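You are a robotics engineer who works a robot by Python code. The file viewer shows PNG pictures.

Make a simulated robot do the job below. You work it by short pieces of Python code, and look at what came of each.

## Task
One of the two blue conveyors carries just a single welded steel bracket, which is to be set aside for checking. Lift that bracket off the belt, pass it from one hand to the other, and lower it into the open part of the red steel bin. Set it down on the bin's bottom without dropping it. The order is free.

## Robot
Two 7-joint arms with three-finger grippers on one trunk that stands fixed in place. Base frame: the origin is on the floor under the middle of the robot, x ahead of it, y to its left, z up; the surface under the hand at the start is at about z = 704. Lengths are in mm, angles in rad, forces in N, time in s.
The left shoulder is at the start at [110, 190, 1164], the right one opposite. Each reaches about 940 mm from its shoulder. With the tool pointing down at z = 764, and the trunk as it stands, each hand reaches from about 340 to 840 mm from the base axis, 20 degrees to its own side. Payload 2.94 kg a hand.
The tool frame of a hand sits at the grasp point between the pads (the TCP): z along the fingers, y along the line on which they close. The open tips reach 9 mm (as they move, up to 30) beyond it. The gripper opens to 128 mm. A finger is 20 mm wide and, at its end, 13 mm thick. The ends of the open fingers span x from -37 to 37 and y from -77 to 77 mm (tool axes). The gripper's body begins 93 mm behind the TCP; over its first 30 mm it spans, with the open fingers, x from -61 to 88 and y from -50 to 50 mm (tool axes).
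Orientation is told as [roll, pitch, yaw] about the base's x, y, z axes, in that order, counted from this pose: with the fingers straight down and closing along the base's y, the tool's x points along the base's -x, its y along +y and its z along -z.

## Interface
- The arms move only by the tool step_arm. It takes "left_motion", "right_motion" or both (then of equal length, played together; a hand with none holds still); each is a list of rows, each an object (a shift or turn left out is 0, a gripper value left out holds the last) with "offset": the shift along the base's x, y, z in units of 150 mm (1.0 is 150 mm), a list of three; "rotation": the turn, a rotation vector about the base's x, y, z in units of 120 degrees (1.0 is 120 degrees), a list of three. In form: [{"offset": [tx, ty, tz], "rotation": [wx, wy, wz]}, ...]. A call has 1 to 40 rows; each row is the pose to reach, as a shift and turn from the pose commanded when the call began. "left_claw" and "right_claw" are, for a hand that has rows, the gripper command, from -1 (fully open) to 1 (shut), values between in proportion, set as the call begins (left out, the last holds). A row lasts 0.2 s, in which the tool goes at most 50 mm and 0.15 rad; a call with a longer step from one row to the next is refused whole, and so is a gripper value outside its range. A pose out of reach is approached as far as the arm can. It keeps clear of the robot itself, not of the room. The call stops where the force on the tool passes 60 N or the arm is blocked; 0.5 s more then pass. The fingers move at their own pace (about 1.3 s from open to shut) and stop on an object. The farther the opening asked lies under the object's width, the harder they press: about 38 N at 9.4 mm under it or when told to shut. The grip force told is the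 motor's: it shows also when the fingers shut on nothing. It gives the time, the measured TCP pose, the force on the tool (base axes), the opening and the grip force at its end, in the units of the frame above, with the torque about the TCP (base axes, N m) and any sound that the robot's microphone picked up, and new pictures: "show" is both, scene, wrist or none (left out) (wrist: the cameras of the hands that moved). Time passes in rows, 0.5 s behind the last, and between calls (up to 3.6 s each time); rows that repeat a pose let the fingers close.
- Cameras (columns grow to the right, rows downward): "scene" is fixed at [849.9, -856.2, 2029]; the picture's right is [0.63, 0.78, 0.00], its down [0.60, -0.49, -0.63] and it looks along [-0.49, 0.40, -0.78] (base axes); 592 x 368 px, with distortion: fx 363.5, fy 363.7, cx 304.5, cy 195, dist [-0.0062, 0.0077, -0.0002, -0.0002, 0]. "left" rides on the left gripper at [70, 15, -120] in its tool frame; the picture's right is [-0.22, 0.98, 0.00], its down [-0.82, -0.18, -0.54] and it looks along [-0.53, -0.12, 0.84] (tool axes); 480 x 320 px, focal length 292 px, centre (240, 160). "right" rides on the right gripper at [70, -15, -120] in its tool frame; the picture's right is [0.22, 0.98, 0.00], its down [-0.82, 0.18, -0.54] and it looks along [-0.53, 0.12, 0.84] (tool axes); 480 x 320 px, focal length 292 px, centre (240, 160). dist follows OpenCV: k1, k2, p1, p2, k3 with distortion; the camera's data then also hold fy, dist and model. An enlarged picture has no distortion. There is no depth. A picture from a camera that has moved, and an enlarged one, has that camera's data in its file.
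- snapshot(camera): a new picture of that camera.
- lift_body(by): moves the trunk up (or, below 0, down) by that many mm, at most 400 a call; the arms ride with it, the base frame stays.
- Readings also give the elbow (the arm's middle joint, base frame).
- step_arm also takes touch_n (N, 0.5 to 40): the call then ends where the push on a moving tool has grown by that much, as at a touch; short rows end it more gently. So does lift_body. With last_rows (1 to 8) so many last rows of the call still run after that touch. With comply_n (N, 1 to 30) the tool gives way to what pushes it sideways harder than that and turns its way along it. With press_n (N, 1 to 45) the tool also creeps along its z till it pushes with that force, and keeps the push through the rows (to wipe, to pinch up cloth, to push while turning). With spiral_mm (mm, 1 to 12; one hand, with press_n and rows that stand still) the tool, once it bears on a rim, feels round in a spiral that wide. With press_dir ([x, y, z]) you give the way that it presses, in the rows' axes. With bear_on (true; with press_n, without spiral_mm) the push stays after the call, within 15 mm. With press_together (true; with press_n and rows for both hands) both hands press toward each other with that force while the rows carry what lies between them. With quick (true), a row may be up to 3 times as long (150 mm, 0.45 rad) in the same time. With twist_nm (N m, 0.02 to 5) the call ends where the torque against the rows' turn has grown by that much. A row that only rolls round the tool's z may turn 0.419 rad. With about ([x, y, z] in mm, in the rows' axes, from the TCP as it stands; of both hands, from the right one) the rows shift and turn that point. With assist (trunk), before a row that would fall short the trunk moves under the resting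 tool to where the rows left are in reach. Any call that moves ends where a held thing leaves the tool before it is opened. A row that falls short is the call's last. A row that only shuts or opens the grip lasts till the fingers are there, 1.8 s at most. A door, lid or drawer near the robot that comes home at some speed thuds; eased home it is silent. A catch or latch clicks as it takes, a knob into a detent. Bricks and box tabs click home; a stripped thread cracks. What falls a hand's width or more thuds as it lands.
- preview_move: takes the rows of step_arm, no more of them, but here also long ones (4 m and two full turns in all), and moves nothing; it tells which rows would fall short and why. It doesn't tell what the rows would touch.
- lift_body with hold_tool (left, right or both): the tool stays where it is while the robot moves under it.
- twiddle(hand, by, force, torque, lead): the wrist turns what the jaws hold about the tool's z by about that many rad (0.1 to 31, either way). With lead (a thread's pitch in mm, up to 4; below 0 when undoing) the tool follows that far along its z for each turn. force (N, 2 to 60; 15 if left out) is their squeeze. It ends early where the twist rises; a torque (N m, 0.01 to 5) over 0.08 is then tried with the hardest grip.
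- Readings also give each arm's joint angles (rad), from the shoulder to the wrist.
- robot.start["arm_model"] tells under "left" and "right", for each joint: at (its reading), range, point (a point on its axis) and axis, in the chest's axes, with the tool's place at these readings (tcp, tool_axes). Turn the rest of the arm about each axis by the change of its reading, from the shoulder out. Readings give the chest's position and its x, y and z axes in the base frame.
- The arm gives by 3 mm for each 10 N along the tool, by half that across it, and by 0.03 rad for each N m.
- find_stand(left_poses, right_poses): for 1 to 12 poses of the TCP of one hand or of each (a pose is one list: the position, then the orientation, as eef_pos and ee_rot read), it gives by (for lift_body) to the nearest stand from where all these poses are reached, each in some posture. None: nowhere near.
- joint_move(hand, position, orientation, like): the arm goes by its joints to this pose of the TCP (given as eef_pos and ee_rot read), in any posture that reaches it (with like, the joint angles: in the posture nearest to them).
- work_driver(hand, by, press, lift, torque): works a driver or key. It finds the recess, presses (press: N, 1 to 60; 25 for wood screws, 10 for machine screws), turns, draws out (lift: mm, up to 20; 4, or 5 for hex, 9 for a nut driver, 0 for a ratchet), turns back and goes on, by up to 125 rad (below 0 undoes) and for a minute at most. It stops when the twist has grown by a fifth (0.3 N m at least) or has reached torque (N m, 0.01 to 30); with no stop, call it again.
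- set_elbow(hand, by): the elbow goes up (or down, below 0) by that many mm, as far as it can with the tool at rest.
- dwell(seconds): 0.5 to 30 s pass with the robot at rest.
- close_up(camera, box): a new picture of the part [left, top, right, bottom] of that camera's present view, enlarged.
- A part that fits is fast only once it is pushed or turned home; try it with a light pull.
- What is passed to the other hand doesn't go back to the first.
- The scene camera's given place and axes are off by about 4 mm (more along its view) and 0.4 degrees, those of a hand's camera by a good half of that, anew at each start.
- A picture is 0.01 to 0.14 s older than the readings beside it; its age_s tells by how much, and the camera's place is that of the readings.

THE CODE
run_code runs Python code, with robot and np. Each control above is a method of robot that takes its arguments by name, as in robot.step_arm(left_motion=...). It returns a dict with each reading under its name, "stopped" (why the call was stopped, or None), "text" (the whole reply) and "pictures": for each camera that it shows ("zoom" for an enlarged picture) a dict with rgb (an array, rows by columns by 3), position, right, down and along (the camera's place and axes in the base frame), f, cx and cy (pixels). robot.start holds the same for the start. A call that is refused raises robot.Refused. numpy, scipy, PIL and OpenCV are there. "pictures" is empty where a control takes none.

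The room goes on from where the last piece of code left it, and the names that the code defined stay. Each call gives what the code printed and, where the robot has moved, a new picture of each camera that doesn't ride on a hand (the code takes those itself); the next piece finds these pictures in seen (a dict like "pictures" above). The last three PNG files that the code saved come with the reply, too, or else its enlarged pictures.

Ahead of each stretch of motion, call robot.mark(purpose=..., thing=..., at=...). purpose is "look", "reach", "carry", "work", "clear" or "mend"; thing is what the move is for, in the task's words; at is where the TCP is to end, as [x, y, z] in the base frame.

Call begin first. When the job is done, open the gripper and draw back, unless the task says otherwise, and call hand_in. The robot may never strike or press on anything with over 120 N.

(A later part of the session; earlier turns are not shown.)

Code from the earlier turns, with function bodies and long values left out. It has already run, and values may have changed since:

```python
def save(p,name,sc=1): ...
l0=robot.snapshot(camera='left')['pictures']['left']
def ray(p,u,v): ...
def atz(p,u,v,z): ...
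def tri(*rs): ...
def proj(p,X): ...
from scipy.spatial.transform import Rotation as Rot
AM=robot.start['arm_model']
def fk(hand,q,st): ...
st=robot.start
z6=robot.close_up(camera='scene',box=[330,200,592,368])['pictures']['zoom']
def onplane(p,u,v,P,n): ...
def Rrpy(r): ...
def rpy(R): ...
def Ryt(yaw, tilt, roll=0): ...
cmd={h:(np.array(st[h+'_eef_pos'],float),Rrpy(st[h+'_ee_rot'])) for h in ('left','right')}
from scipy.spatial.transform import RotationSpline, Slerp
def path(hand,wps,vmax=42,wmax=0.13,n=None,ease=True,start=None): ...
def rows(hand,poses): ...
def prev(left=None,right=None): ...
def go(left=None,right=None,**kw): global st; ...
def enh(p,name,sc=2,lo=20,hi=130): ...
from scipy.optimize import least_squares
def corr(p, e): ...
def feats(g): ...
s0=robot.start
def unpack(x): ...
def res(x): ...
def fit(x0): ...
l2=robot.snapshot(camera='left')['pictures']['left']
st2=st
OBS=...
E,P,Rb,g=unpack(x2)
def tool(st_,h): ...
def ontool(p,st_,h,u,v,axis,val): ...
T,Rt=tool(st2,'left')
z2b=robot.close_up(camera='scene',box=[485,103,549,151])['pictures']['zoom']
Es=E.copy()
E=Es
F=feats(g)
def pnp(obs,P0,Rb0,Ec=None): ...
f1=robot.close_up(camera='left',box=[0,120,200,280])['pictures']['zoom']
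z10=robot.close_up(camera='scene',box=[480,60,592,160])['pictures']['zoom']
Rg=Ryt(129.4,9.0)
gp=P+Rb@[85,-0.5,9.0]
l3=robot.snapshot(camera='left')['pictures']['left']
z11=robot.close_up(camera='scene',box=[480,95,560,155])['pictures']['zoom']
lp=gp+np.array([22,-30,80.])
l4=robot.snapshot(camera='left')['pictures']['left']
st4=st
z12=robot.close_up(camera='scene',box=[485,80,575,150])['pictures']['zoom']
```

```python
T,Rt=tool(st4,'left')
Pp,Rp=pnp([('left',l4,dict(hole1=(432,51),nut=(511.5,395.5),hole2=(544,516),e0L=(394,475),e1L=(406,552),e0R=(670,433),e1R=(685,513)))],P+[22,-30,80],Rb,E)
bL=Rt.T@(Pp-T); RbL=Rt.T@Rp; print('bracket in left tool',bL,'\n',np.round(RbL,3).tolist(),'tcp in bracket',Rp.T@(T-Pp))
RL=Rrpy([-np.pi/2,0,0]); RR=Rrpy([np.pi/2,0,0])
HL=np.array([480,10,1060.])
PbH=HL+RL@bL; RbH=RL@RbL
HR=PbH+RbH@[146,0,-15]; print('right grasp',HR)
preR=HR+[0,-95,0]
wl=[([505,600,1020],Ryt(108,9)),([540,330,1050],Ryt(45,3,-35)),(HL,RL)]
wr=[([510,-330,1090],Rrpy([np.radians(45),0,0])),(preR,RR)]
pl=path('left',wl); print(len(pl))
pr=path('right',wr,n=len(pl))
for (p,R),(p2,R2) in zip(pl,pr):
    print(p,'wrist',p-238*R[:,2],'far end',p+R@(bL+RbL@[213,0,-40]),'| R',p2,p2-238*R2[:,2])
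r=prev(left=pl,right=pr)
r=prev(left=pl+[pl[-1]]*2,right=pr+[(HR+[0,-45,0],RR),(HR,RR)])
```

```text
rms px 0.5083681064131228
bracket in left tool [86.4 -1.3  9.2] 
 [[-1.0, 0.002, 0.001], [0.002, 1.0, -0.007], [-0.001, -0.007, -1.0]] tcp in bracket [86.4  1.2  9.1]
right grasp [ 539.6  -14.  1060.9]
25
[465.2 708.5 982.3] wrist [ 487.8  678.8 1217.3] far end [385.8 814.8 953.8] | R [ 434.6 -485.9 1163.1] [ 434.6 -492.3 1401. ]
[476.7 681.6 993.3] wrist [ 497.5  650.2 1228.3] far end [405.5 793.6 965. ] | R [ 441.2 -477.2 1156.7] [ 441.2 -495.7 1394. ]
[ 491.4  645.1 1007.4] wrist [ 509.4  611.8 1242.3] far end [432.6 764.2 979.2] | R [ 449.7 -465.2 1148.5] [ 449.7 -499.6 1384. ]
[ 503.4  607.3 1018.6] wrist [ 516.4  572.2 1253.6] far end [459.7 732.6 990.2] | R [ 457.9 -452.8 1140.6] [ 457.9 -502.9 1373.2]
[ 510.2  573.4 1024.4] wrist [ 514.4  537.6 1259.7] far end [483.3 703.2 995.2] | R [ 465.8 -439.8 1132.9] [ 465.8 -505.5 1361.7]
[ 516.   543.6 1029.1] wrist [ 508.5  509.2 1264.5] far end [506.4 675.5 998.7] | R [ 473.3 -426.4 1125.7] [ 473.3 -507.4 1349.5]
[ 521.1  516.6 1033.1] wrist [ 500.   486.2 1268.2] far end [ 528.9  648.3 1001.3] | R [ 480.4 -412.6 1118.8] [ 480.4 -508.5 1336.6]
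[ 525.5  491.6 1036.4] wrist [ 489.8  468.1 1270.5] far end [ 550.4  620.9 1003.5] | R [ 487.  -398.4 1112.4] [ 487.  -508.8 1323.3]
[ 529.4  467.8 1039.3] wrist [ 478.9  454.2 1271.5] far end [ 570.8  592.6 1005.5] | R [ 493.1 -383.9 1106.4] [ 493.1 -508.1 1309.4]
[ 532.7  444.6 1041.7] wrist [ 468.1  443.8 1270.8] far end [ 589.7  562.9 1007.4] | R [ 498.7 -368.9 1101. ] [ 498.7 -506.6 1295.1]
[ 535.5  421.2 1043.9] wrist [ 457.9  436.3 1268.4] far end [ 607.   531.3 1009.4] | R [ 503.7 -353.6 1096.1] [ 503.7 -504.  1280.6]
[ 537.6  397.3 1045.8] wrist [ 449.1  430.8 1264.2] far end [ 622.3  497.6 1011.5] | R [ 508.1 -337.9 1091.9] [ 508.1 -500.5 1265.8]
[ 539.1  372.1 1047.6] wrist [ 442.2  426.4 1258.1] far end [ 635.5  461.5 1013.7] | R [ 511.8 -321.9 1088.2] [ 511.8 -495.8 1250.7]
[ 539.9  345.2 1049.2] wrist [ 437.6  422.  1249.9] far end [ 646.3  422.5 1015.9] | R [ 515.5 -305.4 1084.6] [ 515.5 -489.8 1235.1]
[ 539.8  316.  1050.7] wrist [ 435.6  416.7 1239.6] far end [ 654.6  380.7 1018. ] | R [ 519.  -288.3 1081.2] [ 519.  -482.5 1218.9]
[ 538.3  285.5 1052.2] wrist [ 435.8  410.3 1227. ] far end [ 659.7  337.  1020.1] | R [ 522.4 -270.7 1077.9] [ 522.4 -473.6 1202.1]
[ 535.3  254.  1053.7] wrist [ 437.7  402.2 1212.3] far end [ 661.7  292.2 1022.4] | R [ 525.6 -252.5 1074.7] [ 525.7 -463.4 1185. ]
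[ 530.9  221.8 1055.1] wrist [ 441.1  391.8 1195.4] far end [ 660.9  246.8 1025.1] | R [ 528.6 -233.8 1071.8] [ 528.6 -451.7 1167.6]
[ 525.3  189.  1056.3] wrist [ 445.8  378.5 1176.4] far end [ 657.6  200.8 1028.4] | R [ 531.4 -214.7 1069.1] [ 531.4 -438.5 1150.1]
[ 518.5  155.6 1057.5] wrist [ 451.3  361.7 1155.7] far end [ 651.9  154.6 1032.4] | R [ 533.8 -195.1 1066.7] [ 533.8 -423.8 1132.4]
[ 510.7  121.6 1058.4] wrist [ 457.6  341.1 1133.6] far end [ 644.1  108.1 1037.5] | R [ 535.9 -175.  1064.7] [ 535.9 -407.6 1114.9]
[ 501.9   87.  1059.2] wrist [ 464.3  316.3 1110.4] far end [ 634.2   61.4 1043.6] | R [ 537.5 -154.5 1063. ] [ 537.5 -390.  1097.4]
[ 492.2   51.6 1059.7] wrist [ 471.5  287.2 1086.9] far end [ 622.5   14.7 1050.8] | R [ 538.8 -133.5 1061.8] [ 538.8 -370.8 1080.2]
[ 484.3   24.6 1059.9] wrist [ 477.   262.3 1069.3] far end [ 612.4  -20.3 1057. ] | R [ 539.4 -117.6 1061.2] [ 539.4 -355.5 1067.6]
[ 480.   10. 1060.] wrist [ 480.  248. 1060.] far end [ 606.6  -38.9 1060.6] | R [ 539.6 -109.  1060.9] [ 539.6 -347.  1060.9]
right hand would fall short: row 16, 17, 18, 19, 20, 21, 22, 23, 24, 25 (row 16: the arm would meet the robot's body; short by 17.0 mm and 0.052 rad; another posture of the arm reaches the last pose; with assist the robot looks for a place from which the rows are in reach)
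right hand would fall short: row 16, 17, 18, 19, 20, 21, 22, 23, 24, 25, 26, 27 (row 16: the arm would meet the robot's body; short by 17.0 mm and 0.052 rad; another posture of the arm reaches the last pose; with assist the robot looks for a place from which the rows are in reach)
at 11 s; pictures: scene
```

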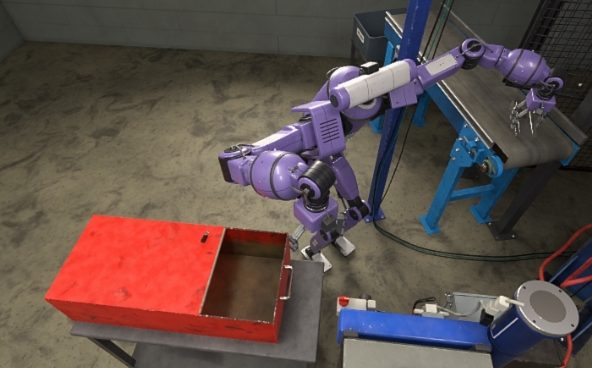

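```python
def pv(left=None,right=None):
    kw={}
    if left: kw['left_motion']=rows('left',left)
    if right: kw['right_motion']=rows('right',right)
    return robot.preview_move(**kw)['text']
for x,y,z,roll,yaw in [(540,-14,1060,90,0),(480,-60,1060,90,0),(450,-120,1060,90,0),(450,-60,1000,90,0),(450,-60,1150,90,0),(500,-120,1060,90,-20),(480,-100,1020,70,-10),(540,-100,1150,90,0),(420,-100,1020,90,0)]:
    R=Rrpy(np.radians([roll,0,yaw])); H=np.array([x,y,z],float)
    pr=path('right',[(H-95*R[:,2],R)])+[(H-45*R[:,2],R),(H,R)]
    print((x,y,z,roll,yaw),len(pr),pv(right=pr))
```

```text
(540, -14, 1060, 90, 0) 16 right hand would fall short: row 9, 10, 11, 12, 13, 14, 15, 16 (row 9: joint 5 at its end (1 is at the shoulder); short by 8.0 mm and 0.035 rad; another posture of the arm reaches the last pose; with assist the robot looks for a place from which the rows are in reach)
(480, -60, 1060, 90, 0) 16 every row is in reach
(450, -120, 1060, 90, 0) 16 every row is in reach
(450, -60, 1000, 90, 0) 16 every row is in reach
(450, -60, 1150, 90, 0) 16 every row is in reach
(500, -120, 1060, 90, -20) 17 every row is in reach
(480, -100, 1020, 70, -10) 14 every row is in reach
(540, -100, 1150, 90, 0) 16 right hand would fall short: row 10, 11, 12, 13, 14, 15, 16 (row 10: joint 1, 5 at its end (1 is at the shoulder); short by 16.0 mm and 0.122 rad; another posture of the arm reaches the last pose; with assist the robot looks for a place from which the rows are in reach)
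(420, -100, 1020, 90, 0) 16 every row is in reach
at 11 s; pictures: scene
```

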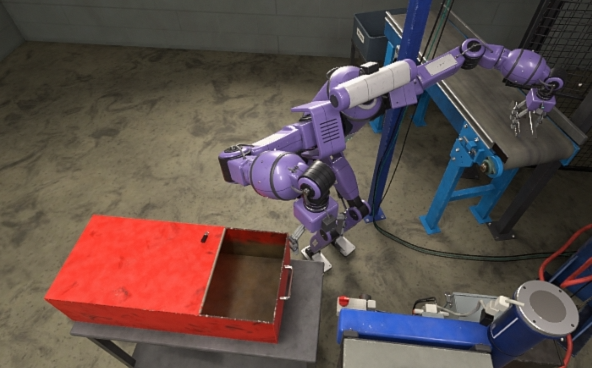

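```python
def plan(HR,yaw):
    RL=Rrpy(np.radians([-90,0,yaw])); RR=Rrpy(np.radians([90,0,yaw]))
    HR=np.array(HR,float); HL=HR-RL@(bL+RbL@[146,0,-15])
    preR=HR-90*RR[:,2]
    pl=path('left',[([505,600,1020],Ryt(108,9)),([525,300,1035],Ryt(42,3,-35)),(HL,RL)])
    pr=path('right',[(preR,RR)],n=len(pl))
    return pl,pr,HL,RL,HR,RR,preR
for HRc,yaw in [([490,-90,1040],-10),([480,-80,1030],0),([500,-110,1040],-15)]:
    pl,pr,HL,RL,HR,RR,preR=plan(HRc,yaw)
    back=HL-110*RL[:,2]
    L=pl+[(HL,RL)]*2+[(back,RL)]*6
    Rr=pr+[(HR-45*RR[:,2],RR),(HR,RR),(HR,RR),(np.array([450,-330,1030.]),Ryt(-22,2,50)),(np.array([370,-550,1010.]),Ryt(-38,4,15)),(np.array([300,-672,980.]),Ryt(-45,5)),(np.array([300,-672,850.]),Ryt(-45,5)),(np.array([300,-672,720.]),Ryt(-45,5))]
    print(HRc,yaw,HL,len(pl),pv(L,Rr))
```

```text
[490, -90, 1040] -10 [ 435.5  -56.  1039.1] 26 every row is in reach
[480, -80, 1030] 0 [ 420.4  -56.  1029.1] 26 every row is in reach
[500, -110, 1040] -15 [ 448.6  -71.4 1039.1] 27 every row is in reach
at 11 s; pictures: scene
```

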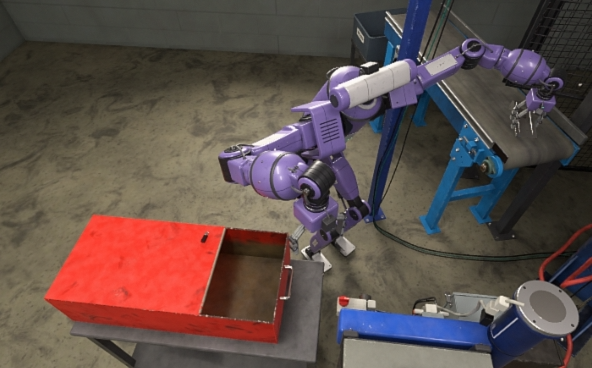

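```python
def sim(hand,q,poses,st_):
    q=np.array(q,float); out=[]; rng=np.array(AM[hand]['range'])
    for p,R in poses:
        for it in range(12):
            t,Rc,pts=fk(hand,q,st_)
            e=np.r_[(p-t)/1000,0.3*Rot.from_matrix(R@Rc.T).as_rotvec()]
            if np.linalg.norm(e)<2e-4: break
            J=np.zeros((6,7))
            for i in range(7):
                d=np.zeros(7);d[i]=1e-4; t2,R2,_=fk(hand,q+d,st_)
                J[:,i]=np.r_[(t2-t)/1000,0.3*(Rot.from_matrix(R2)*Rot.from_matrix(Rc).inv()).as_rotvec()]/1e-4
            q=np.clip(q+J.T@np.linalg.solve(J@J.T+1e-4*np.eye(6),e),rng[:,0],rng[:,1])
        out.append((q.copy(),fk(hand,q,st_)[2][3],np.linalg.norm(e)))
    return out
chk=path('left',[([545,420,1115],Ryt(55,10)),([535,640,1060],Ryt(123,22))],start=tool(s0,'left'))
o=sim('left',s0['left_joint angles'],chk,st); print('check',np.round(o[-1][0],2).tolist(),o[-1][1],'(real: 1.68 1.68 -1.0 1.18 -1.8 1.9 -1.12; 255 522 1224)')
for HRc,yaw in [([490,-90,1040],-10),([490,-90,1100],-10)]:
    pl,pr,HL,RL,HR,RR,preR=plan(HRc,yaw)
    back=HL-110*RL[:,2]
    L=pl+[(HL,RL)]*2+[(back,RL)]*6
    Rr=pr+[(HR-45*RR[:,2],RR),(HR,RR),(HR,RR),(np.array([450,-330,1060.]),Ryt(-22,2,50)),(np.array([370,-550,1020.]),Ryt(-38,4,15)),(np.array([300,-672,980.]),Ryt(-45,5)),(np.array([300,-672,850.]),Ryt(-45,5)),(np.array([300,-672,720.]),Ryt(-45,5))]
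    print(HRc,pv(L,Rr))
    for h,ps in (('left',L[:-5]),('right',Rr)):
        o=sim(h,st[h+'_joint angles'],ps,st)
        for i,(q,e,er) in enumerate(o):
            if i%4==0 or i>=len(pl)-1: print(h,i,np.round(q,2).tolist(),e,round(er,4))
```

```text
check [1.7, 1.69, -1.01, 1.19, -1.79, 1.9, -1.12] [ 253.3  520.4 1227.4] (real: 1.68 1.68 -1.0 1.18 -1.8 1.9 -1.12; 255 522 1224)
[490, -90, 1040] every row is in reach
left 0 [1.32, 1.9, -1.04, 1.15, -1.36, 1.5, -1.25] [ 182.5  538.5 1246.7] 0.0
left 4 [1.43, 1.93, -0.92, 1.56, -1.42, 1.57, -1.27] [ 175.2  536.  1261. ] 0.0
left 8 [1.45, 2.04, -0.91, 1.92, -1.36, 1.3, -1.45] [ 145.1  532.8 1284.4] 0.0
left 12 [1.51, 2.11, -0.99, 2.12, -1.2, 0.93, -1.79] [ 120.6  529.8 1296.7] 0.0
left 16 [1.59, 2.04, -1.14, 2.2, -0.82, 0.64, -2.31] [ 142.5  535.7 1277.4] 0.0
left 20 [1.6, 1.8, -1.24, 2.23, -0.23, 0.52, -3.0] [ 217.4  533.1 1230.7] 0.0004
left 24 [1.14, 1.22, -0.74, 2.16, -0.44, 0.6, -3.0] [ 299.3  483.  1044.1] 0.0005
left 25 [1.13, 1.15, -0.73, 2.14, -0.48, 0.62, -3.0] [ 306.3  469.1 1023.1] 0.0003
left 26 [1.13, 1.15, -0.73, 2.14, -0.48, 0.62, -3.0] [ 306.3  469.1 1023.1] 0.0002
left 27 [1.13, 1.15, -0.73, 2.14, -0.48, 0.62, -3.0] [ 306.3  469.1 1023.1] 0.0002
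left 28 [0.84, 1.21, -0.36, 2.03, -0.44, 0.96, -3.0] [ 239.1  504.2 1013.7] 0.0024
right 0 [-0.49, 1.8, 1.5, 1.64, 1.88, -2.0, 0.29] [ 133.6 -545.7 1253. ] 0.0001
right 4 [-0.51, 1.77, 1.45, 1.67, 2.09, -1.83, 0.36] [ 123.9 -549.1 1246.1] 0.0
right 8 [-0.53, 1.73, 1.36, 1.73, 2.3, -1.62, 0.37] [ 111.3 -552.8 1237.2] 0.0
right 12 [-0.56, 1.7, 1.24, 1.8, 2.51, -1.39, 0.3] [ 101.5 -555.4 1229.1] 0.0
right 16 [-0.56, 1.7, 1.06, 1.88, 2.76, -1.15, 0.12] [ 102.  -556.2 1224.3] 0.0
right 20 [-0.02, 1.59, 0.47, 1.97, 2.86, -1.0, 0.03] [ 112.4 -562.6 1157.7] 0.004
right 24 [0.28, 1.37, 0.14, 2.03, 2.86, -0.9, -0.01] [ 123.3 -551.6 1063.7] 0.0002
right 25 [0.3, 1.34, 0.12, 2.03, 2.86, -0.89, -0.02] [ 124.5 -549.  1053.7] 0.0001
right 26 [0.44, 1.34, -0.03, 2.09, 2.83, -0.76, 0.01] [ 152.1 -543.3 1047.3] 0.0
right 27 [0.6, 1.32, -0.19, 2.13, 2.77, -0.64, 0.05] [ 184.1 -533.9 1039.5] 0.0
right 28 [0.6, 1.32, -0.19, 2.13, 2.77, -0.64, 0.05] [ 184.1 -533.9 1039.5] 0.0
right 29 [-0.03, 1.36, 0.88, 2.02, 2.19, -1.31, 0.7] [  64.9 -560.2 1100.3] 0.0
right 30 [-0.39, 1.33, 1.23, 1.85, 1.76, -1.68, 0.69] [   1.4 -556.2 1141.1] 0.0001
right 31 [-0.5, 1.27, 1.22, 1.7, 1.49, -1.71, 0.54] [ -26.3 -549.6 1145.2] 0.0
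right 32 [-0.42, 1.21, 0.88, 1.69, 1.39, -1.44, 0.54] [ -32.1 -544.9 1109.8] 0.0
right 33 [-0.25, 1.18, 0.5, 1.56, 1.29, -1.2, 0.52] [ -13.3 -540.8 1062.8] 0.0
[490, -90, 1100] every row is in reach
left 0 [1.32, 1.9, -1.04, 1.15, -1.36, 1.5, -1.25] [ 182.5  538.5 1246.7] 0.0
left 4 [1.43, 1.93, -0.92, 1.56, -1.42, 1.57, -1.27] [ 175.2  536.  1261. ] 0.0
left 8 [1.45, 2.04, -0.91, 1.92, -1.36, 1.3, -1.45] [ 145.3  532.8 1284.3] 0.0
left 12 [1.5, 2.11, -0.99, 2.12, -1.2, 0.92, -1.79] [ 121.   529.8 1296.6] 0.0
left 16 [1.6, 2.04, -1.13, 2.2, -0.82, 0.66, -2.3] [ 141.2  535.5 1278.4] 0.0
left 20 [1.64, 1.82, -1.21, 2.24, -0.25, 0.55, -2.91] [ 210.4  533.4 1239.5] 0.0
left 24 [1.31, 1.33, -0.8, 2.2, -0.29, 0.56, -3.0] [ 311.4  489.9 1097.6] 0.0003
left 25 [1.31, 1.26, -0.79, 2.19, -0.31, 0.56, -3.0] [ 322.5  477.9 1080.3] 0.0002
left 26 [1.31, 1.26, -0.79, 2.19, -0.31, 0.56, -3.0] [ 322.5  477.9 1080.3] 0.0002
left 27 [1.31, 1.26, -0.79, 2.19, -0.31, 0.56, -3.0] [ 322.5  477.9 1080.3] 0.0002
left 28 [0.96, 1.36, -0.4, 2.08, -0.28, 0.9, -3.0] [ 251.8  517.8 1070.2] 0.0025
right 0 [-0.49, 1.8, 1.5, 1.64, 1.88, -2.0, 0.29] [ 134.  -545.6 1253.2] 0.0001
right 4 [-0.5, 1.78, 1.47, 1.65, 2.1, -1.86, 0.37] [ 127.3 -548.  1248.3] 0.0
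right 8 [-0.52, 1.74, 1.4, 1.7, 2.31, -1.67, 0.39] [ 116.4 -551.4 1240.5] 0.0
right 12 [-0.54, 1.71, 1.3, 1.77, 2.52, -1.45, 0.35] [ 105.8 -554.4 1232.3] 0.0
right 16 [-0.55, 1.69, 1.16, 1.86, 2.75, -1.21, 0.22] [ 101.6 -556.  1226.1] 0.0
right 20 [-0.11, 1.62, 0.66, 1.97, 2.86, -1.03, 0.13] [ 110.5 -561.9 1175.4] 0.0142
right 24 [0.27, 1.4, 0.29, 2.06, 2.86, -0.9, 0.14] [ 125.5 -554.9 1079.8] 0.0002
right 25 [0.29, 1.38, 0.26, 2.07, 2.86, -0.88, 0.14] [ 127.3 -552.8 1070.5] 0.0002
right 26 [0.45, 1.4, 0.1, 2.13, 2.85, -0.74, 0.15] [ 156.8 -548.9 1072.5] 0.0
right 27 [0.64, 1.4, -0.1, 2.18, 2.81, -0.61, 0.18] [ 191.3 -540.8 1071.9] 0.0001
right 28 [0.64, 1.4, -0.1, 2.18, 2.81, -0.61, 0.18] [ 191.3 -540.8 1071.9] 0.0001
right 29 [-0.09, 1.39, 0.9, 2.02, 2.22, -1.28, 0.67] [  61.  -561.5 1112.6] 0.0
right 30 [-0.43, 1.33, 1.25, 1.85, 1.77, -1.65, 0.68] [  -1.1 -555.9 1148.5] 0.0001
right 31 [-0.53, 1.28, 1.23, 1.7, 1.51, -1.69, 0.54] [ -27.9 -549.4 1152.9] 0.0
right 32 [-0.46, 1.23, 0.87, 1.69, 1.41, -1.41, 0.55] [ -31.7 -546.1 1119.3] 0.0
right 33 [-0.28, 1.21, 0.48, 1.56, 1.32, -1.16, 0.53] [ -10.6 -544.1 1073.3] 0.0
at 11 s; pictures: scene
```

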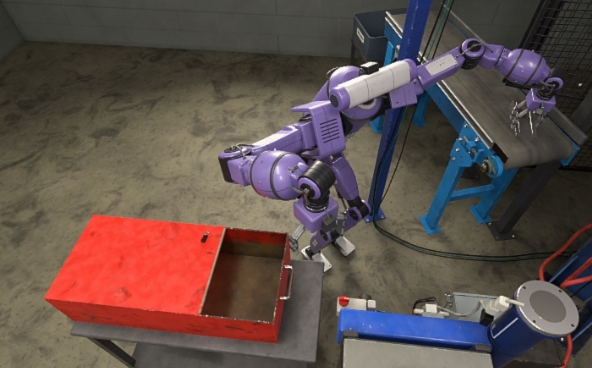

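```python
def plan(HR,yaw,roll,spin):
    RR=Rrpy(np.radians([roll,0,yaw]))@Rot.from_euler('z',spin,degrees=True).as_matrix()
    RL=RR@np.diag([1.,-1,-1])
    HR=np.array(HR,float); HL=HR-RL@(bL+RbL@[146,0,-15])
    preR=HR-90*RR[:,2]
    sl=Slerp([0,1],Rot.from_matrix([cmd['left'][1],RL]))
    pl=path('left',[([545,600,1020],sl(0.13).as_matrix()),([635,300,1050],sl(0.55).as_matrix()),(HL,RL)])
    pr=path('right',[(preR,RR)],n=len(pl))
    return pl,pr,HL,RL,HR,RR,preR
def margin(h,o):
    rng=np.array(AM[h]['range']); Q=np.array([a[0] for a in o]); m=np.minimum(Q-rng[:,0],rng[:,1]-Q)[3:].min(0); return np.round(m,2).tolist()
for HRc,yaw,roll,spin in [([490,-90,1060],-10,80,30),([490,-90,1060],-10,80,-30),([490,-90,1060],-10,75,45),([490,-90,1060],-10,75,-45),([480,-100,1060],-10,72,60),([480,-100,1060],-10,72,-60)]:
    pl,pr,HL,RL,HR,RR,preR=plan(HRc,yaw,roll,spin)
    print(HRc,yaw,roll,spin,len(pl),'far end dir',np.round(-RR[:,0],2).tolist(),HL)
    for h,ps in (('left',pl+[(HL-110*RL[:,2],RL)]),('right',pr+[(HR,RR)])):
        o=sim(h,st[h+'_joint angles'],ps,st); El=np.array([a[1] for a in o])
        print('  ',h,margin(h,o),'elbow min',El.min(0),'end',El[-2],np.round(o[-2][0],2).tolist())
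```

```text
[490, -90, 1060] -10 80 30 24 far end dir [0.84, -0.24, -0.49] [ 443.7  -52.7 1084.4]
   left [1.53, 0.71, 1.62, 0.39, 1.6, 0.47, 0.3] elbow min [ 186.   461.5 1006.2] end [ 305.   461.5 1006.2] [1.1, 1.1, -0.65, 2.12, -0.29, 0.64, -2.61]
   right [0.49, 0.75, 1.1, 0.33, 0.0, 0.09, 2.35] elbow min [ 124.5 -560.7 1130.1] end [ 132.9 -560.1 1130.1] [0.21, 1.55, 0.27, 2.08, 2.86, -0.84, 0.64]
[490, -90, 1060] -10 80 -30 27 far end dir [0.87, -0.06, 0.49] [ 442.8  -63.1 1025.7]
   left [1.4, 0.53, 1.28, 0.48, 1.61, 0.37, 0.0] elbow min [144.5 259.  806.4] end [210.7 259.  807.9] [0.76, 0.28, -0.01, 2.03, -1.24, 1.32, -3.0]
   right [0.66, 0.8, 1.08, 0.33, 0.0, 0.13, 2.59] elbow min [  90.  -561.5 1130.1] end [ 132.9 -560.1 1130.1] [0.21, 1.55, 0.27, 2.08, 2.86, -0.84, -0.41]
[490, -90, 1060] -10 75 45 24 far end dir [0.66, -0.3, -0.68] [ 453.7  -49.2 1093.8]
   left [1.52, 0.73, 1.62, 0.44, 1.59, 0.43, 0.54] elbow min [186.9 450.6 983.9] end [301.7 450.6 983.9] [1.06, 1.04, -0.6, 2.07, -0.25, 0.69, -2.38]
   right [0.45, 0.73, 1.1, 0.31, 0.0, 0.07, 2.04] elbow min [ 133.9 -559.5 1165.6] end [ 137.3 -559.5 1166.7] [0.14, 1.64, 0.36, 2.09, 2.86, -0.83, 0.94]
[490, -90, 1060] -10 75 -45 27 far end dir [0.73, 0.06, 0.68] [ 451.3  -70.9 1012.5]
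   left [0.0, 0.0, 0.0, 0.0, 0.0, 0.0, 0.0] elbow min [-228.9  -17.1  825.9] end [-228.9  -17.1 1170.9] [-1.15, -0.4, -2.57, 0.03, -2.86, -2.01, 3.0]
   right [0.67, 0.8, 1.08, 0.31, 0.0, 0.13, 2.37] elbow min [  88.8 -559.6 1165.5] end [ 137.3 -559.6 1166.2] [0.14, 1.64, 0.35, 2.09, 2.86, -0.83, -0.63]
[480, -100, 1060] -10 72 60 24 far end dir [0.45, -0.35, -0.82] [ 456.6  -56.7 1101.2]
   left [1.5, 0.76, 1.63, 0.45, 1.58, 0.39, 0.82] elbow min [187.8 436.1 965.2] end [303.1 436.1 965.2] [1.05, 0.97, -0.57, 2.06, -0.27, 0.69, -2.11]
   right [0.31, 0.56, 1.1, 0.41, 0.0, 0.05, 1.83] elbow min [ 126.2 -558.  1198.6] end [ 126.2 -558.  1198.6] [-0.14, 1.71, 0.62, 2.09, 2.86, -0.84, 1.17]
[480, -100, 1060] -10 72 -60 26 far end dir [0.54, 0.18, 0.82] [ 452.6  -88.4 1003.1]
   left [0.0, 0.0, 0.0, 0.0, 0.0, 0.0, 0.0] elbow min [-228.9  -17.1 1170.9] end [-228.9  -17.1 1170.9] [-1.15, -0.4, -2.57, 0.03, -2.86, -2.01, 3.0]
   right [0.36, 0.56, 1.07, 0.41, 0.0, 0.14, 1.74] elbow min [  80.1 -561.3 1189.6] end [ 125.8 -559.1 1189.6] [-0.08, 1.68, 0.57, 2.09, 2.86, -0.84, -0.89]
at 11 s; pictures: none, as the robot has not moved
```

```python
for HRc,yaw,roll,spin in [([480,-100,1040],-10,78,30),([470,-110,1020],-10,72,35),([470,-110,1020],0,72,35),([460,-120,1030],0,68,38)]:
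    pl,pr,HL,RL,HR,RR,preR=plan(HRc,yaw,roll,spin)
    back=HL-110*RL[:,2]
    L=pl+[(HL,RL)]*2+[(back,RL)]*6
    Rr=pr+[(HR-45*RR[:,2],RR),(HR,RR),(HR,RR),(np.array([450,-330,1040.]),Ryt(-35,15,40)),(np.array([370,-550,1020.]),Ryt(-42,8,12)),(np.array([300,-672,980.]),Ryt(-45,5)),(np.array([300,-672,850.]),Ryt(-45,5)),(np.array([300,-672,720.]),Ryt(-45,5))]
    print(HRc,yaw,roll,spin,len(pl),HL,pv(L,Rr))
    for h,ps in (('left',pl+[(HL-110*RL[:,2],RL)]),('right',pr+[(HR,RR)])):
        o=sim(h,st[h+'_joint angles'],ps,st); El=np.array([a[1] for a in o])
        print('  ',h,margin(h,o),'elbow min',El.min(0),'end',El[-2],np.round(o[-2][0],2).tolist())
```

```text
[480, -100, 1040] -10 78 30 25 [ 433.8  -61.9 1063.4] every row is in reach
   left [1.53, 0.71, 1.62, 0.4, 1.6, 0.47, 0.22] elbow min [185.9 454.2 985.9] end [298.7 454.2 985.9] [1.06, 1.06, -0.68, 2.12, -0.28, 0.64, -2.69]
   right [0.49, 0.76, 1.1, 0.32, 0.0, 0.09, 2.4] elbow min [ 117.3 -561.9 1138.8] end [ 121.4 -561.7 1138.8] [0.11, 1.56, 0.33, 2.08, 2.86, -0.85, 0.59]
[470, -110, 1020] -10 72 35 25 [ 427.2  -68.8 1044.4] every row is in reach
   left [1.54, 0.71, 1.62, 0.44, 1.61, 0.46, 0.18] elbow min [186.1 438.9 951.9] end [286.4 438.9 951.9] [0.99, 0.97, -0.7, 2.08, -0.21, 0.68, -2.76]
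   right [0.47, 0.76, 1.1, 0.29, 0.0, 0.08, 2.31] elbow min [ 113.5 -561.2 1176.9] end [ 115.9 -561.2 1178.2] [-0.11, 1.65, 0.5, 2.1, 2.86, -0.84, 0.66]
[470, -110, 1020] 0 72 35 25 [ 420.6  -76.9 1044.4] every row is in reach
   left [1.54, 0.68, 1.62, 0.3, 1.61, 0.49, 0.0] elbow min [185.7 450.1 950.3] end [268.7 450.1 950.3] [0.93, 1.0, -0.72, 2.21, -0.1, 0.43, -2.96]
   right [0.0, 0.48, 1.1, 0.54, 0.0, 0.07, 2.41] elbow min [ 135.3 -545.2 1243.4] end [ 179.8 -534.3 1250.4] [-1.15, 1.95, 1.38, 1.85, 2.86, -1.05, 0.32]
[460, -120, 1030] 0 68 38 25 [ 412.5  -84.3 1054.3] every row is in reach
   left [1.54, 0.68, 1.62, 0.3, 1.62, 0.49, 0.0] elbow min [185.8 439.1 935.2] end [266.5 439.1 935.2] [0.92, 0.95, -0.73, 2.22, -0.03, 0.43, -3.0]
   right [0.1, 0.54, 1.1, 0.49, 0.0, 0.06, 2.32] elbow min [ 135.3 -545.2 1249.3] end [ 158.8 -541.  1249.6] [-0.71, 1.88, 1.04, 1.92, 2.86, -1.04, 0.52]
at 11 s; pictures: scene
```

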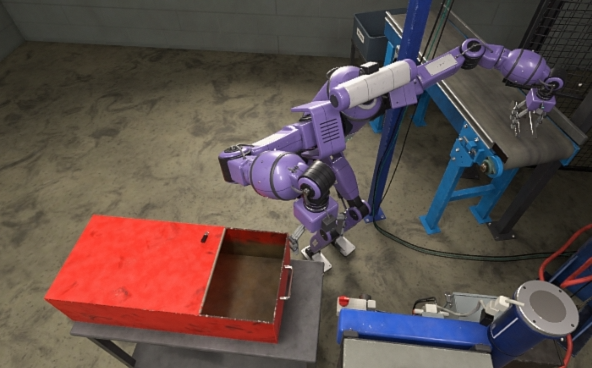

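```python
ql=corr(l0,E['left']); qs=corr(z6,E['scene'])
print('column feet',atz(ql,680/2,212/2,0),atz(ql,680/2,320/2,0),atz(ql,822/2,255/2,0),atz(qs,1010/2,350/2,0))
print('red loop',tri(ray(ql,700/2,385/2),ray(qs,1042/2,385/2)))
print('red cable at z',[atz(qs,1180/2,110/2,z) for z in (400,700,1000)],[atz(ql,830/2,217/2,z) for z in (400,700,1000)])
pl,pr,HL,RL,HR,RR,preR=plan([490,-92,1065],-12,80,30)
for (p,R),(p2,R2) in zip(pl,pr):
    print(p,'wrist',p-238*R[:,2],'far end',p+R@(bL+RbL@[213,0,-40]),'| R',p2,p2-238*R2[:,2])
back=HL-110*RL[:,2]
print(pv(pl+[(HL,RL)]*2+[(back,RL)],pr+[(HR-45*RR[:,2],RR),(HR,RR),(HR,RR)]))
```

```text
column feet [935.1 624.6   0. ] [1232.8  616.4    0. ] [1118.1  953.6    0. ] [1011.2  948.2    0. ]
red loop (array([1015.6,  507.7,  489.2]), [5.5, 5.5])
red cable at z [array([ 946.5, 1060.5,  400. ]), array([928.9, 707.6, 700. ]), array([ 911.2,  354.7, 1000. ])] [array([802.3, 742.2, 400. ]), array([638.4, 577.4, 700. ]), array([ 474.5,  412.7, 1000. ])]
[469.3 710.9 981.9] wrist [ 488.3  686.6 1217.9] far end [388.  814.8 949.8] | R [ 431.8 -484.8 1165. ] [ 432.7 -490.8 1402.9]
[488.  688.  991.8] wrist [ 498.6  672.2 1229.1] far end [411.3 793.2 953.2] | R [ 433.2 -474.3 1162.1] [ 435.6 -491.6 1399.4]
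[ 511.8  656.5 1004.4] wrist [ 511.5  652.6 1242.4] far end [441.9 762.8 957.1] | R [ 435.  -460.3 1158.2] [ 439.1 -492.6 1394. ]
[ 533.4  622.7 1015.1] wrist [ 521.8  632.6 1252.6] far end [471.4 729.3 958.6] | R [ 436.8 -446.4 1154.4] [ 442.2 -493.6 1387.6]
[ 551.3  585.9 1022.3] wrist [ 527.3  612.8 1257.6] far end [499.2 691.9 955.4] | R [ 438.6 -432.4 1150.5] [ 444.8 -494.4 1380.2]
[ 568.1  548.3 1027.6] wrist [ 531.4  594.7 1258.2] far end [527.6 651.9 949.9] | R [ 440.4 -418.4 1146.7] [ 447.  -494.9 1371.9]
[ 584.   510.7 1031.9] wrist [ 535.8  578.4 1254.9] far end [556.5 610.  943.6] | R [ 442.3 -404.4 1142.8] [ 448.8 -495.1 1362.8]
[ 598.1  474.5 1035.3] wrist [ 540.4  563.7 1248.3] far end [583.9 567.8 937.7] | R [ 444.1 -390.5 1139. ] [ 450.1 -495.  1352.7]
[ 610.2  439.3 1038.2] wrist [ 545.4  549.7 1238.8] far end [609.5 525.  932.9] | R [ 445.9 -376.5 1135.1] [ 451.  -494.4 1341.8]
[ 620.2  404.7 1040.9] wrist [ 550.8  535.7 1227.1] far end [633.  481.1 929.4] | R [ 447.7 -362.5 1131.3] [ 451.4 -493.4 1330. ]
[ 628.   370.3 1043.6] wrist [ 556.3  520.7 1213.5] far end [653.7 436.1 927.7] | R [ 449.5 -348.5 1127.4] [ 451.4 -491.7 1317.5]
[ 633.1  335.7 1046.5] wrist [ 561.8  504.3 1198.6] far end [671.3 389.7 928. ] | R [ 451.3 -334.5 1123.6] [ 451.  -489.5 1304.2]
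[ 635.   300.5 1050. ] wrist [ 566.5  485.7 1182.8] far end [684.8 341.6 930.6] | R [ 453.2 -320.6 1119.7] [ 450.2 -486.5 1290.3]
[ 632.7  264.1 1053.8] wrist [ 569.7  464.  1166.4] far end [693.3 291.7 935.5] | R [ 455.  -306.6 1115.9] [ 449.  -482.8 1275.7]
[ 625.6  226.3 1057.9] wrist [ 570.3  438.8 1149.7] far end [695.8 239.6 942.4] | R [ 456.8 -292.6 1112. ] [ 447.5 -478.4 1260.5]
[ 613.5  187.3 1062.1] wrist [ 568.2  410.  1132.9] far end [691.9 186.2 951.3] | R [ 458.6 -278.6 1108.2] [ 445.5 -473.1 1244.8]
[ 597.2  149.4 1066.3] wrist [ 563.3  379.4 1117.1] far end [682.1 134.5 961.4] | R [ 460.4 -264.7 1104.3] [ 443.2 -466.9 1228.5]
[ 577.6  113.  1070.3] wrist [ 556.1  347.7 1102.7] far end [667.4  85.2 972.4] | R [ 462.2 -250.7 1100.5] [ 440.6 -459.9 1211.9]
[ 555.4   78.1 1074.2] wrist [ 546.8  315.4 1089.7] far end [648.7  38.3 983.9] | R [ 464.  -236.7 1096.6] [ 437.7 -451.8 1194.9]
[ 531.1   44.6 1078. ] wrist [ 535.9  282.5 1077.8] far end [626.6  -6.3 996. ] | R [ 465.9 -222.7 1092.8] [ 434.5 -442.9 1177.6]
[ 505.2   12.4 1081.7] wrist [ 523.6  249.2 1067.2] far end [ 601.6  -48.8 1008.4] | R [ 467.7 -208.7 1088.9] [ 431.  -432.9 1160.1]
[ 477.8  -18.7 1085.3] wrist [ 510.3  215.5 1057.6] far end [ 574.3  -89.3 1021.1] | R [ 469.5 -194.8 1085.1] [ 427.3 -421.9 1142.4]
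[ 456.6  -41.3 1088. ] wrist [ 499.6  189.9 1051.2] far end [ 552.4 -118.6 1030.8] | R [ 470.8 -184.3 1082.2] [ 424.4 -413.  1129.1]
[ 445.   -53.2 1089.4] wrist [ 493.7  176.1 1048. ] far end [ 540.3 -133.8 1036. ] | R [ 471.6 -178.7 1080.6] [ 422.8 -408.  1122. ]
every row is in reach
at 11 s; pictures: scene
```

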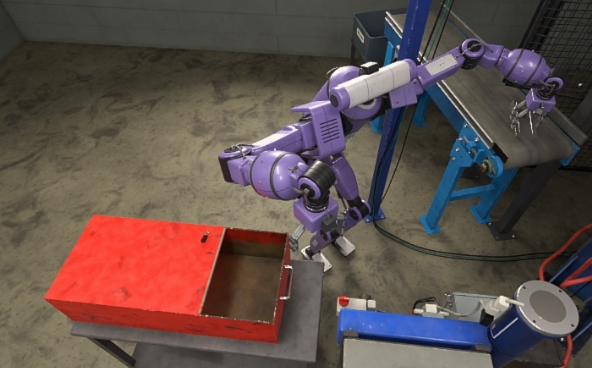

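```python
robot.mark(purpose='carry',thing='welded steel bracket',at=HL.tolist())
go(left=pl,right=pr,right_claw=-0.78)
st5=st
l5=robot.snapshot(camera='left')['pictures']['left']; save(l5,'l5.png',2)
r5=robot.snapshot(camera='right')['pictures']['right']; save(r5,'r5.png',2)
c=proj(robot.start['pictures']['scene'],HR); print(c)
z13=robot.close_up(camera='scene',box=[int(c[0]-65),int(c[1]-45),int(c[0]+65),int(c[1]+40)])['pictures']['zoom']; save(z13,'z13.png',2)
```

```text
t: 16.1
left_eef_pos: [446.0, -52.9, 1088.0]
left_ee_rot: [-1.769, 0.52, -0.305]
left_wrist_force: [0.1, 0.1, -4.0]
left_wrist_torque: [0.09, 0.09, 0.0]
left_grip_width: 88.2
left_grasp_force: 37.5
left_joint angles: [1.159, 1.122, -0.702, 2.094, -0.229, 0.672, -2.637]
left_elbow: [313.7, 459.4, 1020.4]
right_eef_pos: [473.0, -178.6, 1081.7]
right_ee_rot: [1.365, 0.515, -0.312]
right_wrist_force: [0.7, 0.5, 0.5]
right_wrist_torque: [0.01, 0.03, 0.03]
right_grip_width: 114.1
right_grasp_force: 0.0
right_joint angles: [0.148, 1.538, 0.351, 2.107, 2.84, -0.81, 0.679]
right_elbow: [121.1, -559.8, 1128.5]
left joints allow a turn about the tool's z of: [1.222, -2.269]
right joints allow a turn about the tool's z of: [2.269, -4.538]
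trunk travel left (down, up): [-370.0, 177.0]
chest position: [62.3, -0.5, 1162.2]
chest axes: [[0.8582, -0.0001, -0.5134], [0.0, 1.0, -0.0001], [0.5134, 0.0, 0.8582]]
[413.5 200.9]
at 16 s; pictures: scene, l5.png, r5.png, z13.png
```

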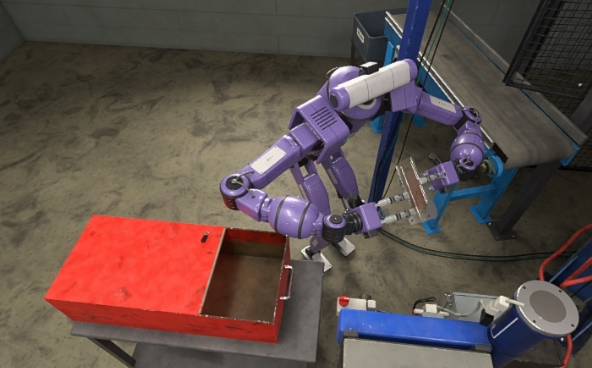

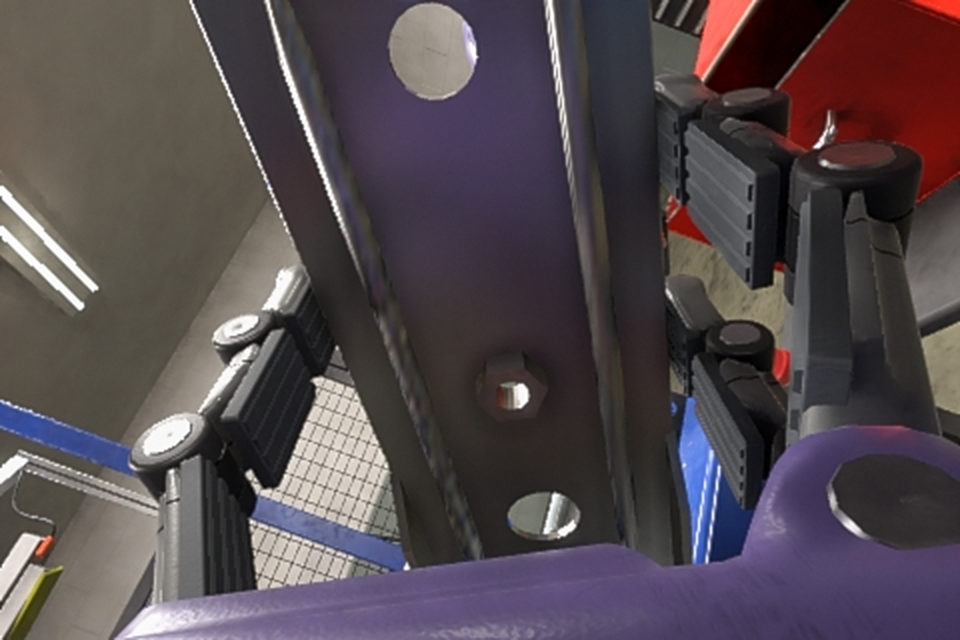

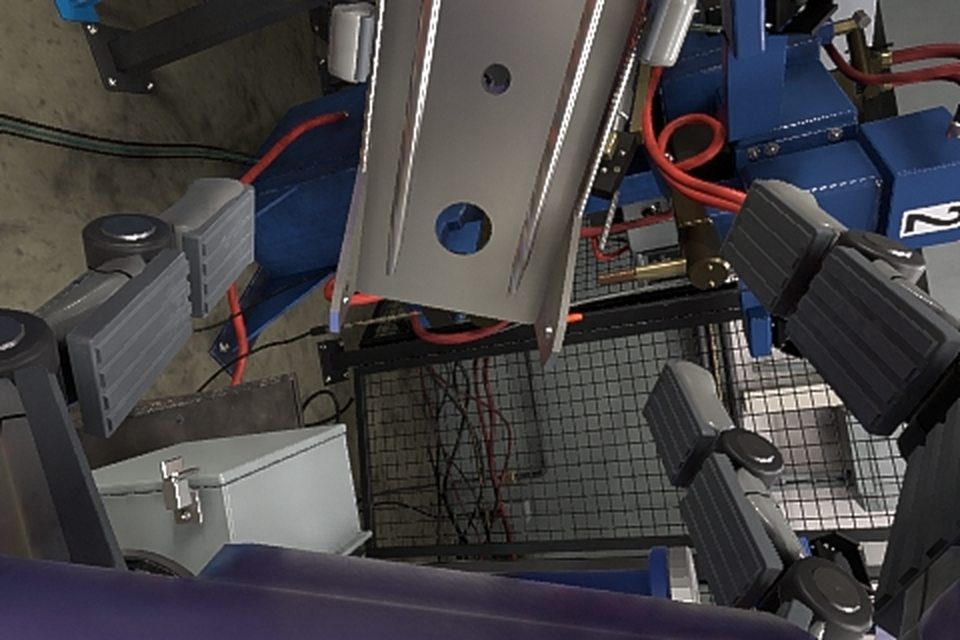

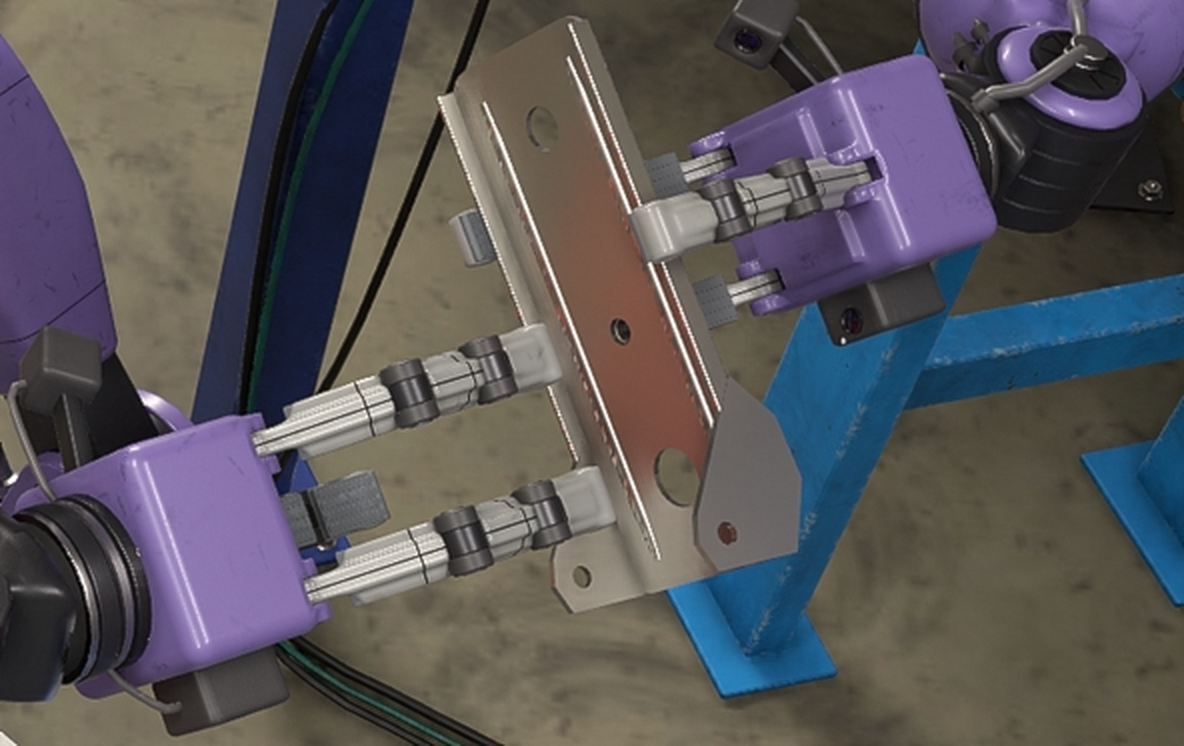

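```python
TL,RtL=tool(st5,'left'); TR,RtR=tool(st5,'right')
PbH=TL+RtL@bL; RbH=RtL@RbL
print('right tcp in bracket',RbH.T@(TR-PbH), Rot.from_matrix(RtR.T@RbH@np.diag([-1.,-1,1])).as_rotvec(degrees=True))
for e in (np.zeros(6),):
    q=corr(r5,e)
    for nm,f,uv in [('nut hole',(g['sn'],0,-2.5),(496,79)),('hole2',(g['h2'],0,-2.5),(464,228)),('earhole top',(200,-41,-27.5),(548,330)),('earhole bot',(200,41,-27.5),(346,298))]:
        print(nm,proj(q,PbH+RbH@f)*2,uv,RbH.T@(onplane(q,uv[0]/2,uv[1]/2,PbH+RbH@f,RbH[:,2])-PbH))
Es=E; E={**E,'right':np.zeros(6)}
print('fingers',[ontool(r5,st5,'right',u/2,v/2,0,x) for u,v,x in [(757,185,37),(724,246,17),(671,365,-17),(643,408,-37),(253,190,10),(254,260,-10)]])
E=Es
c1=robot.close_up(camera='right',box=[110,0,390,200])['pictures']['zoom']; save(c1,'c1.png',2)
```

```text
right tcp in bracket [ 144.5   -3.3 -105.7] [-0.7  0.5  0.3]
nut hole [493.3  80. ] (496, 79) [113.5  -0.8  -2.5]
hole2 [459.4 232.1] (464, 228) [172.5  -1.5  -2.5]
earhole top [542.9 334.2] (548, 330) [197.5 -42.4 -27.5]
earhole bot [341.6 295.1] (346, 298) [200.9  39.2 -27.5]
fingers [array([37. , 59.7, 16.2]), array([17. , 64.1, 25.4]), array([-17. ,  59.6,  14.6]), array([-37. ,  59.7,  18.4]), array([ 10. , -58.1,  16.3]), array([-10. , -58.1,  17.7])]
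at 16 s; pictures: c1.png
```

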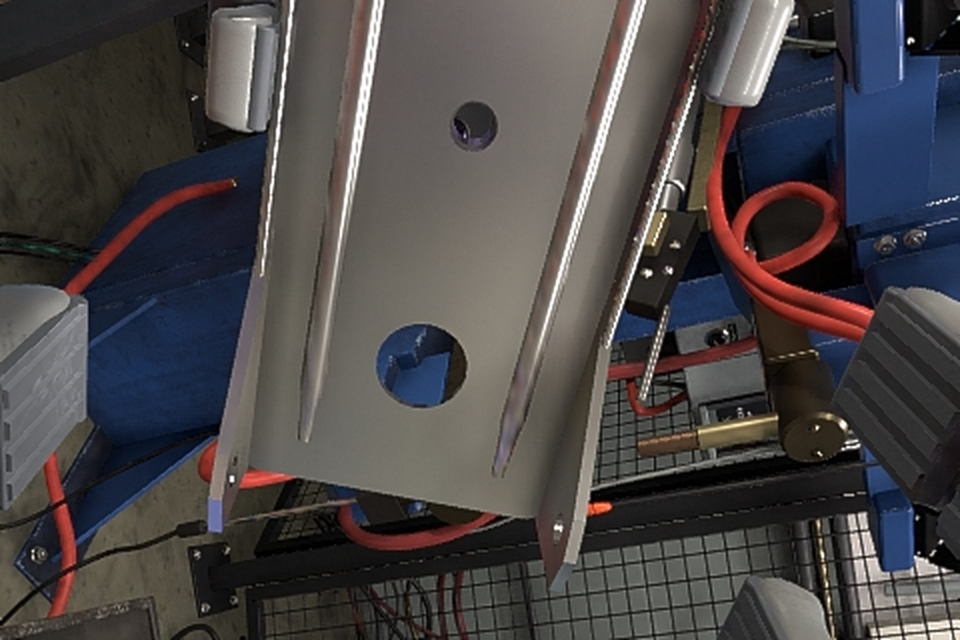

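```python
tgt=PbH+RbH@[142.5,-0.5,-17]
RRg=RbH@np.diag([-1.,-1,1])
gR=tgt+0.6*(cmd['right'][0]-TR)
pr=path('right',[(gR,RRg)],vmax=20); print(pv(right=pr))
robot.mark(purpose='reach',thing='welded steel bracket',at=gR.tolist())
go(right=pr)
TR,RtR=tool(st,'right'); TL,RtL=tool(st,'left'); PbH=TL+RtL@bL; RbH=RtL@RbL
rel=RbH.T@(TR-PbH); print('right tcp in bracket',rel)
if not st['stopped'] and np.linalg.norm(st['right_wrist_force'])<3 and np.abs(rel-[142.5,-0.5,-17]).max()<2.5:
    go(right=[(gR,RRg)]*2,right_claw=1.0)
st6=st
r6=robot.snapshot(camera='right')['pictures']['right']; save(r6,'r6.png',2)
l6=robot.snapshot(camera='left')['pictures']['left']; save(l6,'l6.png',2)
z14=robot.close_up(camera='scene',box=[365,150,465,235])['pictures']['zoom']; save(z14,'z14.png',2)
```

```text
every row is in reach
t: 17.8
left_eef_pos: [446.3, -52.7, 1088.1]
left_ee_rot: [-1.772, 0.515, -0.305]
left_wrist_force: [-0.4, 0.4, -5.5]
left_wrist_torque: [0.07, 0.09, -0.01]
left_grip_width: 88.2
left_grasp_force: 37.5
left_joint angles: [1.157, 1.119, -0.698, 2.093, -0.229, 0.675, -2.641]
left_elbow: [315.0, 459.6, 1020.2]
right_eef_pos: [487.5, -91.7, 1064.5]
right_ee_rot: [1.377, 0.522, -0.302]
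right_wrist_force: [-1.1, 0.5, 0.3]
right_wrist_torque: [-0.02, -0.02, 0.0]
right_grip_width: 114.1
right_grasp_force: 0.1
right_joint angles: [0.606, 1.374, -0.042, 2.206, 2.454, -0.642, 1.019]
right_elbow: [188.2, -537.5, 1060.5]
right joints allow a turn about the tool's z of: [2.269, -4.538]
trunk travel left (down, up): [-370.0, 177.0]
chest position: [62.3, -0.6, 1161.9]
chest axes: [[0.858, 0.0, -0.5136], [0.0, 1.0, 0.0], [0.5136, 0.0, 0.858]]
right tcp in bracket [142.4   1.4 -16.3]
t: 19.2
left_eef_pos: [446.1, -52.5, 1087.9]
left_ee_rot: [-1.77, 0.517, -0.305]
left_wrist_force: [-1.0, 1.0, -5.7]
left_mean force: [-0.45, 0.45, -4.68]
left_wrist_torque: [0.12, 0.13, -0.01]
left_grip_width: 88.2
left_grasp_force: 38.0
left_joint angles: [1.157, 1.121, -0.698, 2.093, -0.229, 0.675, -2.639]
left_elbow: [311.6, 463.5, 1017.2]
right_eef_pos: [486.2, -94.0, 1065.4]
right_ee_rot: [1.379, 0.524, -0.303]
right_wrist_force: [1.5, -1.8, 0.7]
right_mean force: [0.27, -0.46, 0.16]
right_wrist_torque: [-0.01, 0.02, -0.02]
right_grip_width: 88.8
right_grasp_force: 37.5
right_joint angles: [0.6, 1.374, -0.037, 2.208, 2.456, -0.641, 1.019]
right_elbow: [182.2, -543.0, 1062.9]
right joints allow a turn about the tool's z of: [2.269, -4.538]
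trunk travel left (down, up): [-370.0, 177.0]
chest position: [62.4, -0.7, 1161.9]
chest axes: [[0.858, 0.0, -0.5137], [0.0, 1.0, 0.0001], [0.5137, 0.0, 0.858]]
at 19 s; pictures: scene, r6.png, l6.png, z14.png
```

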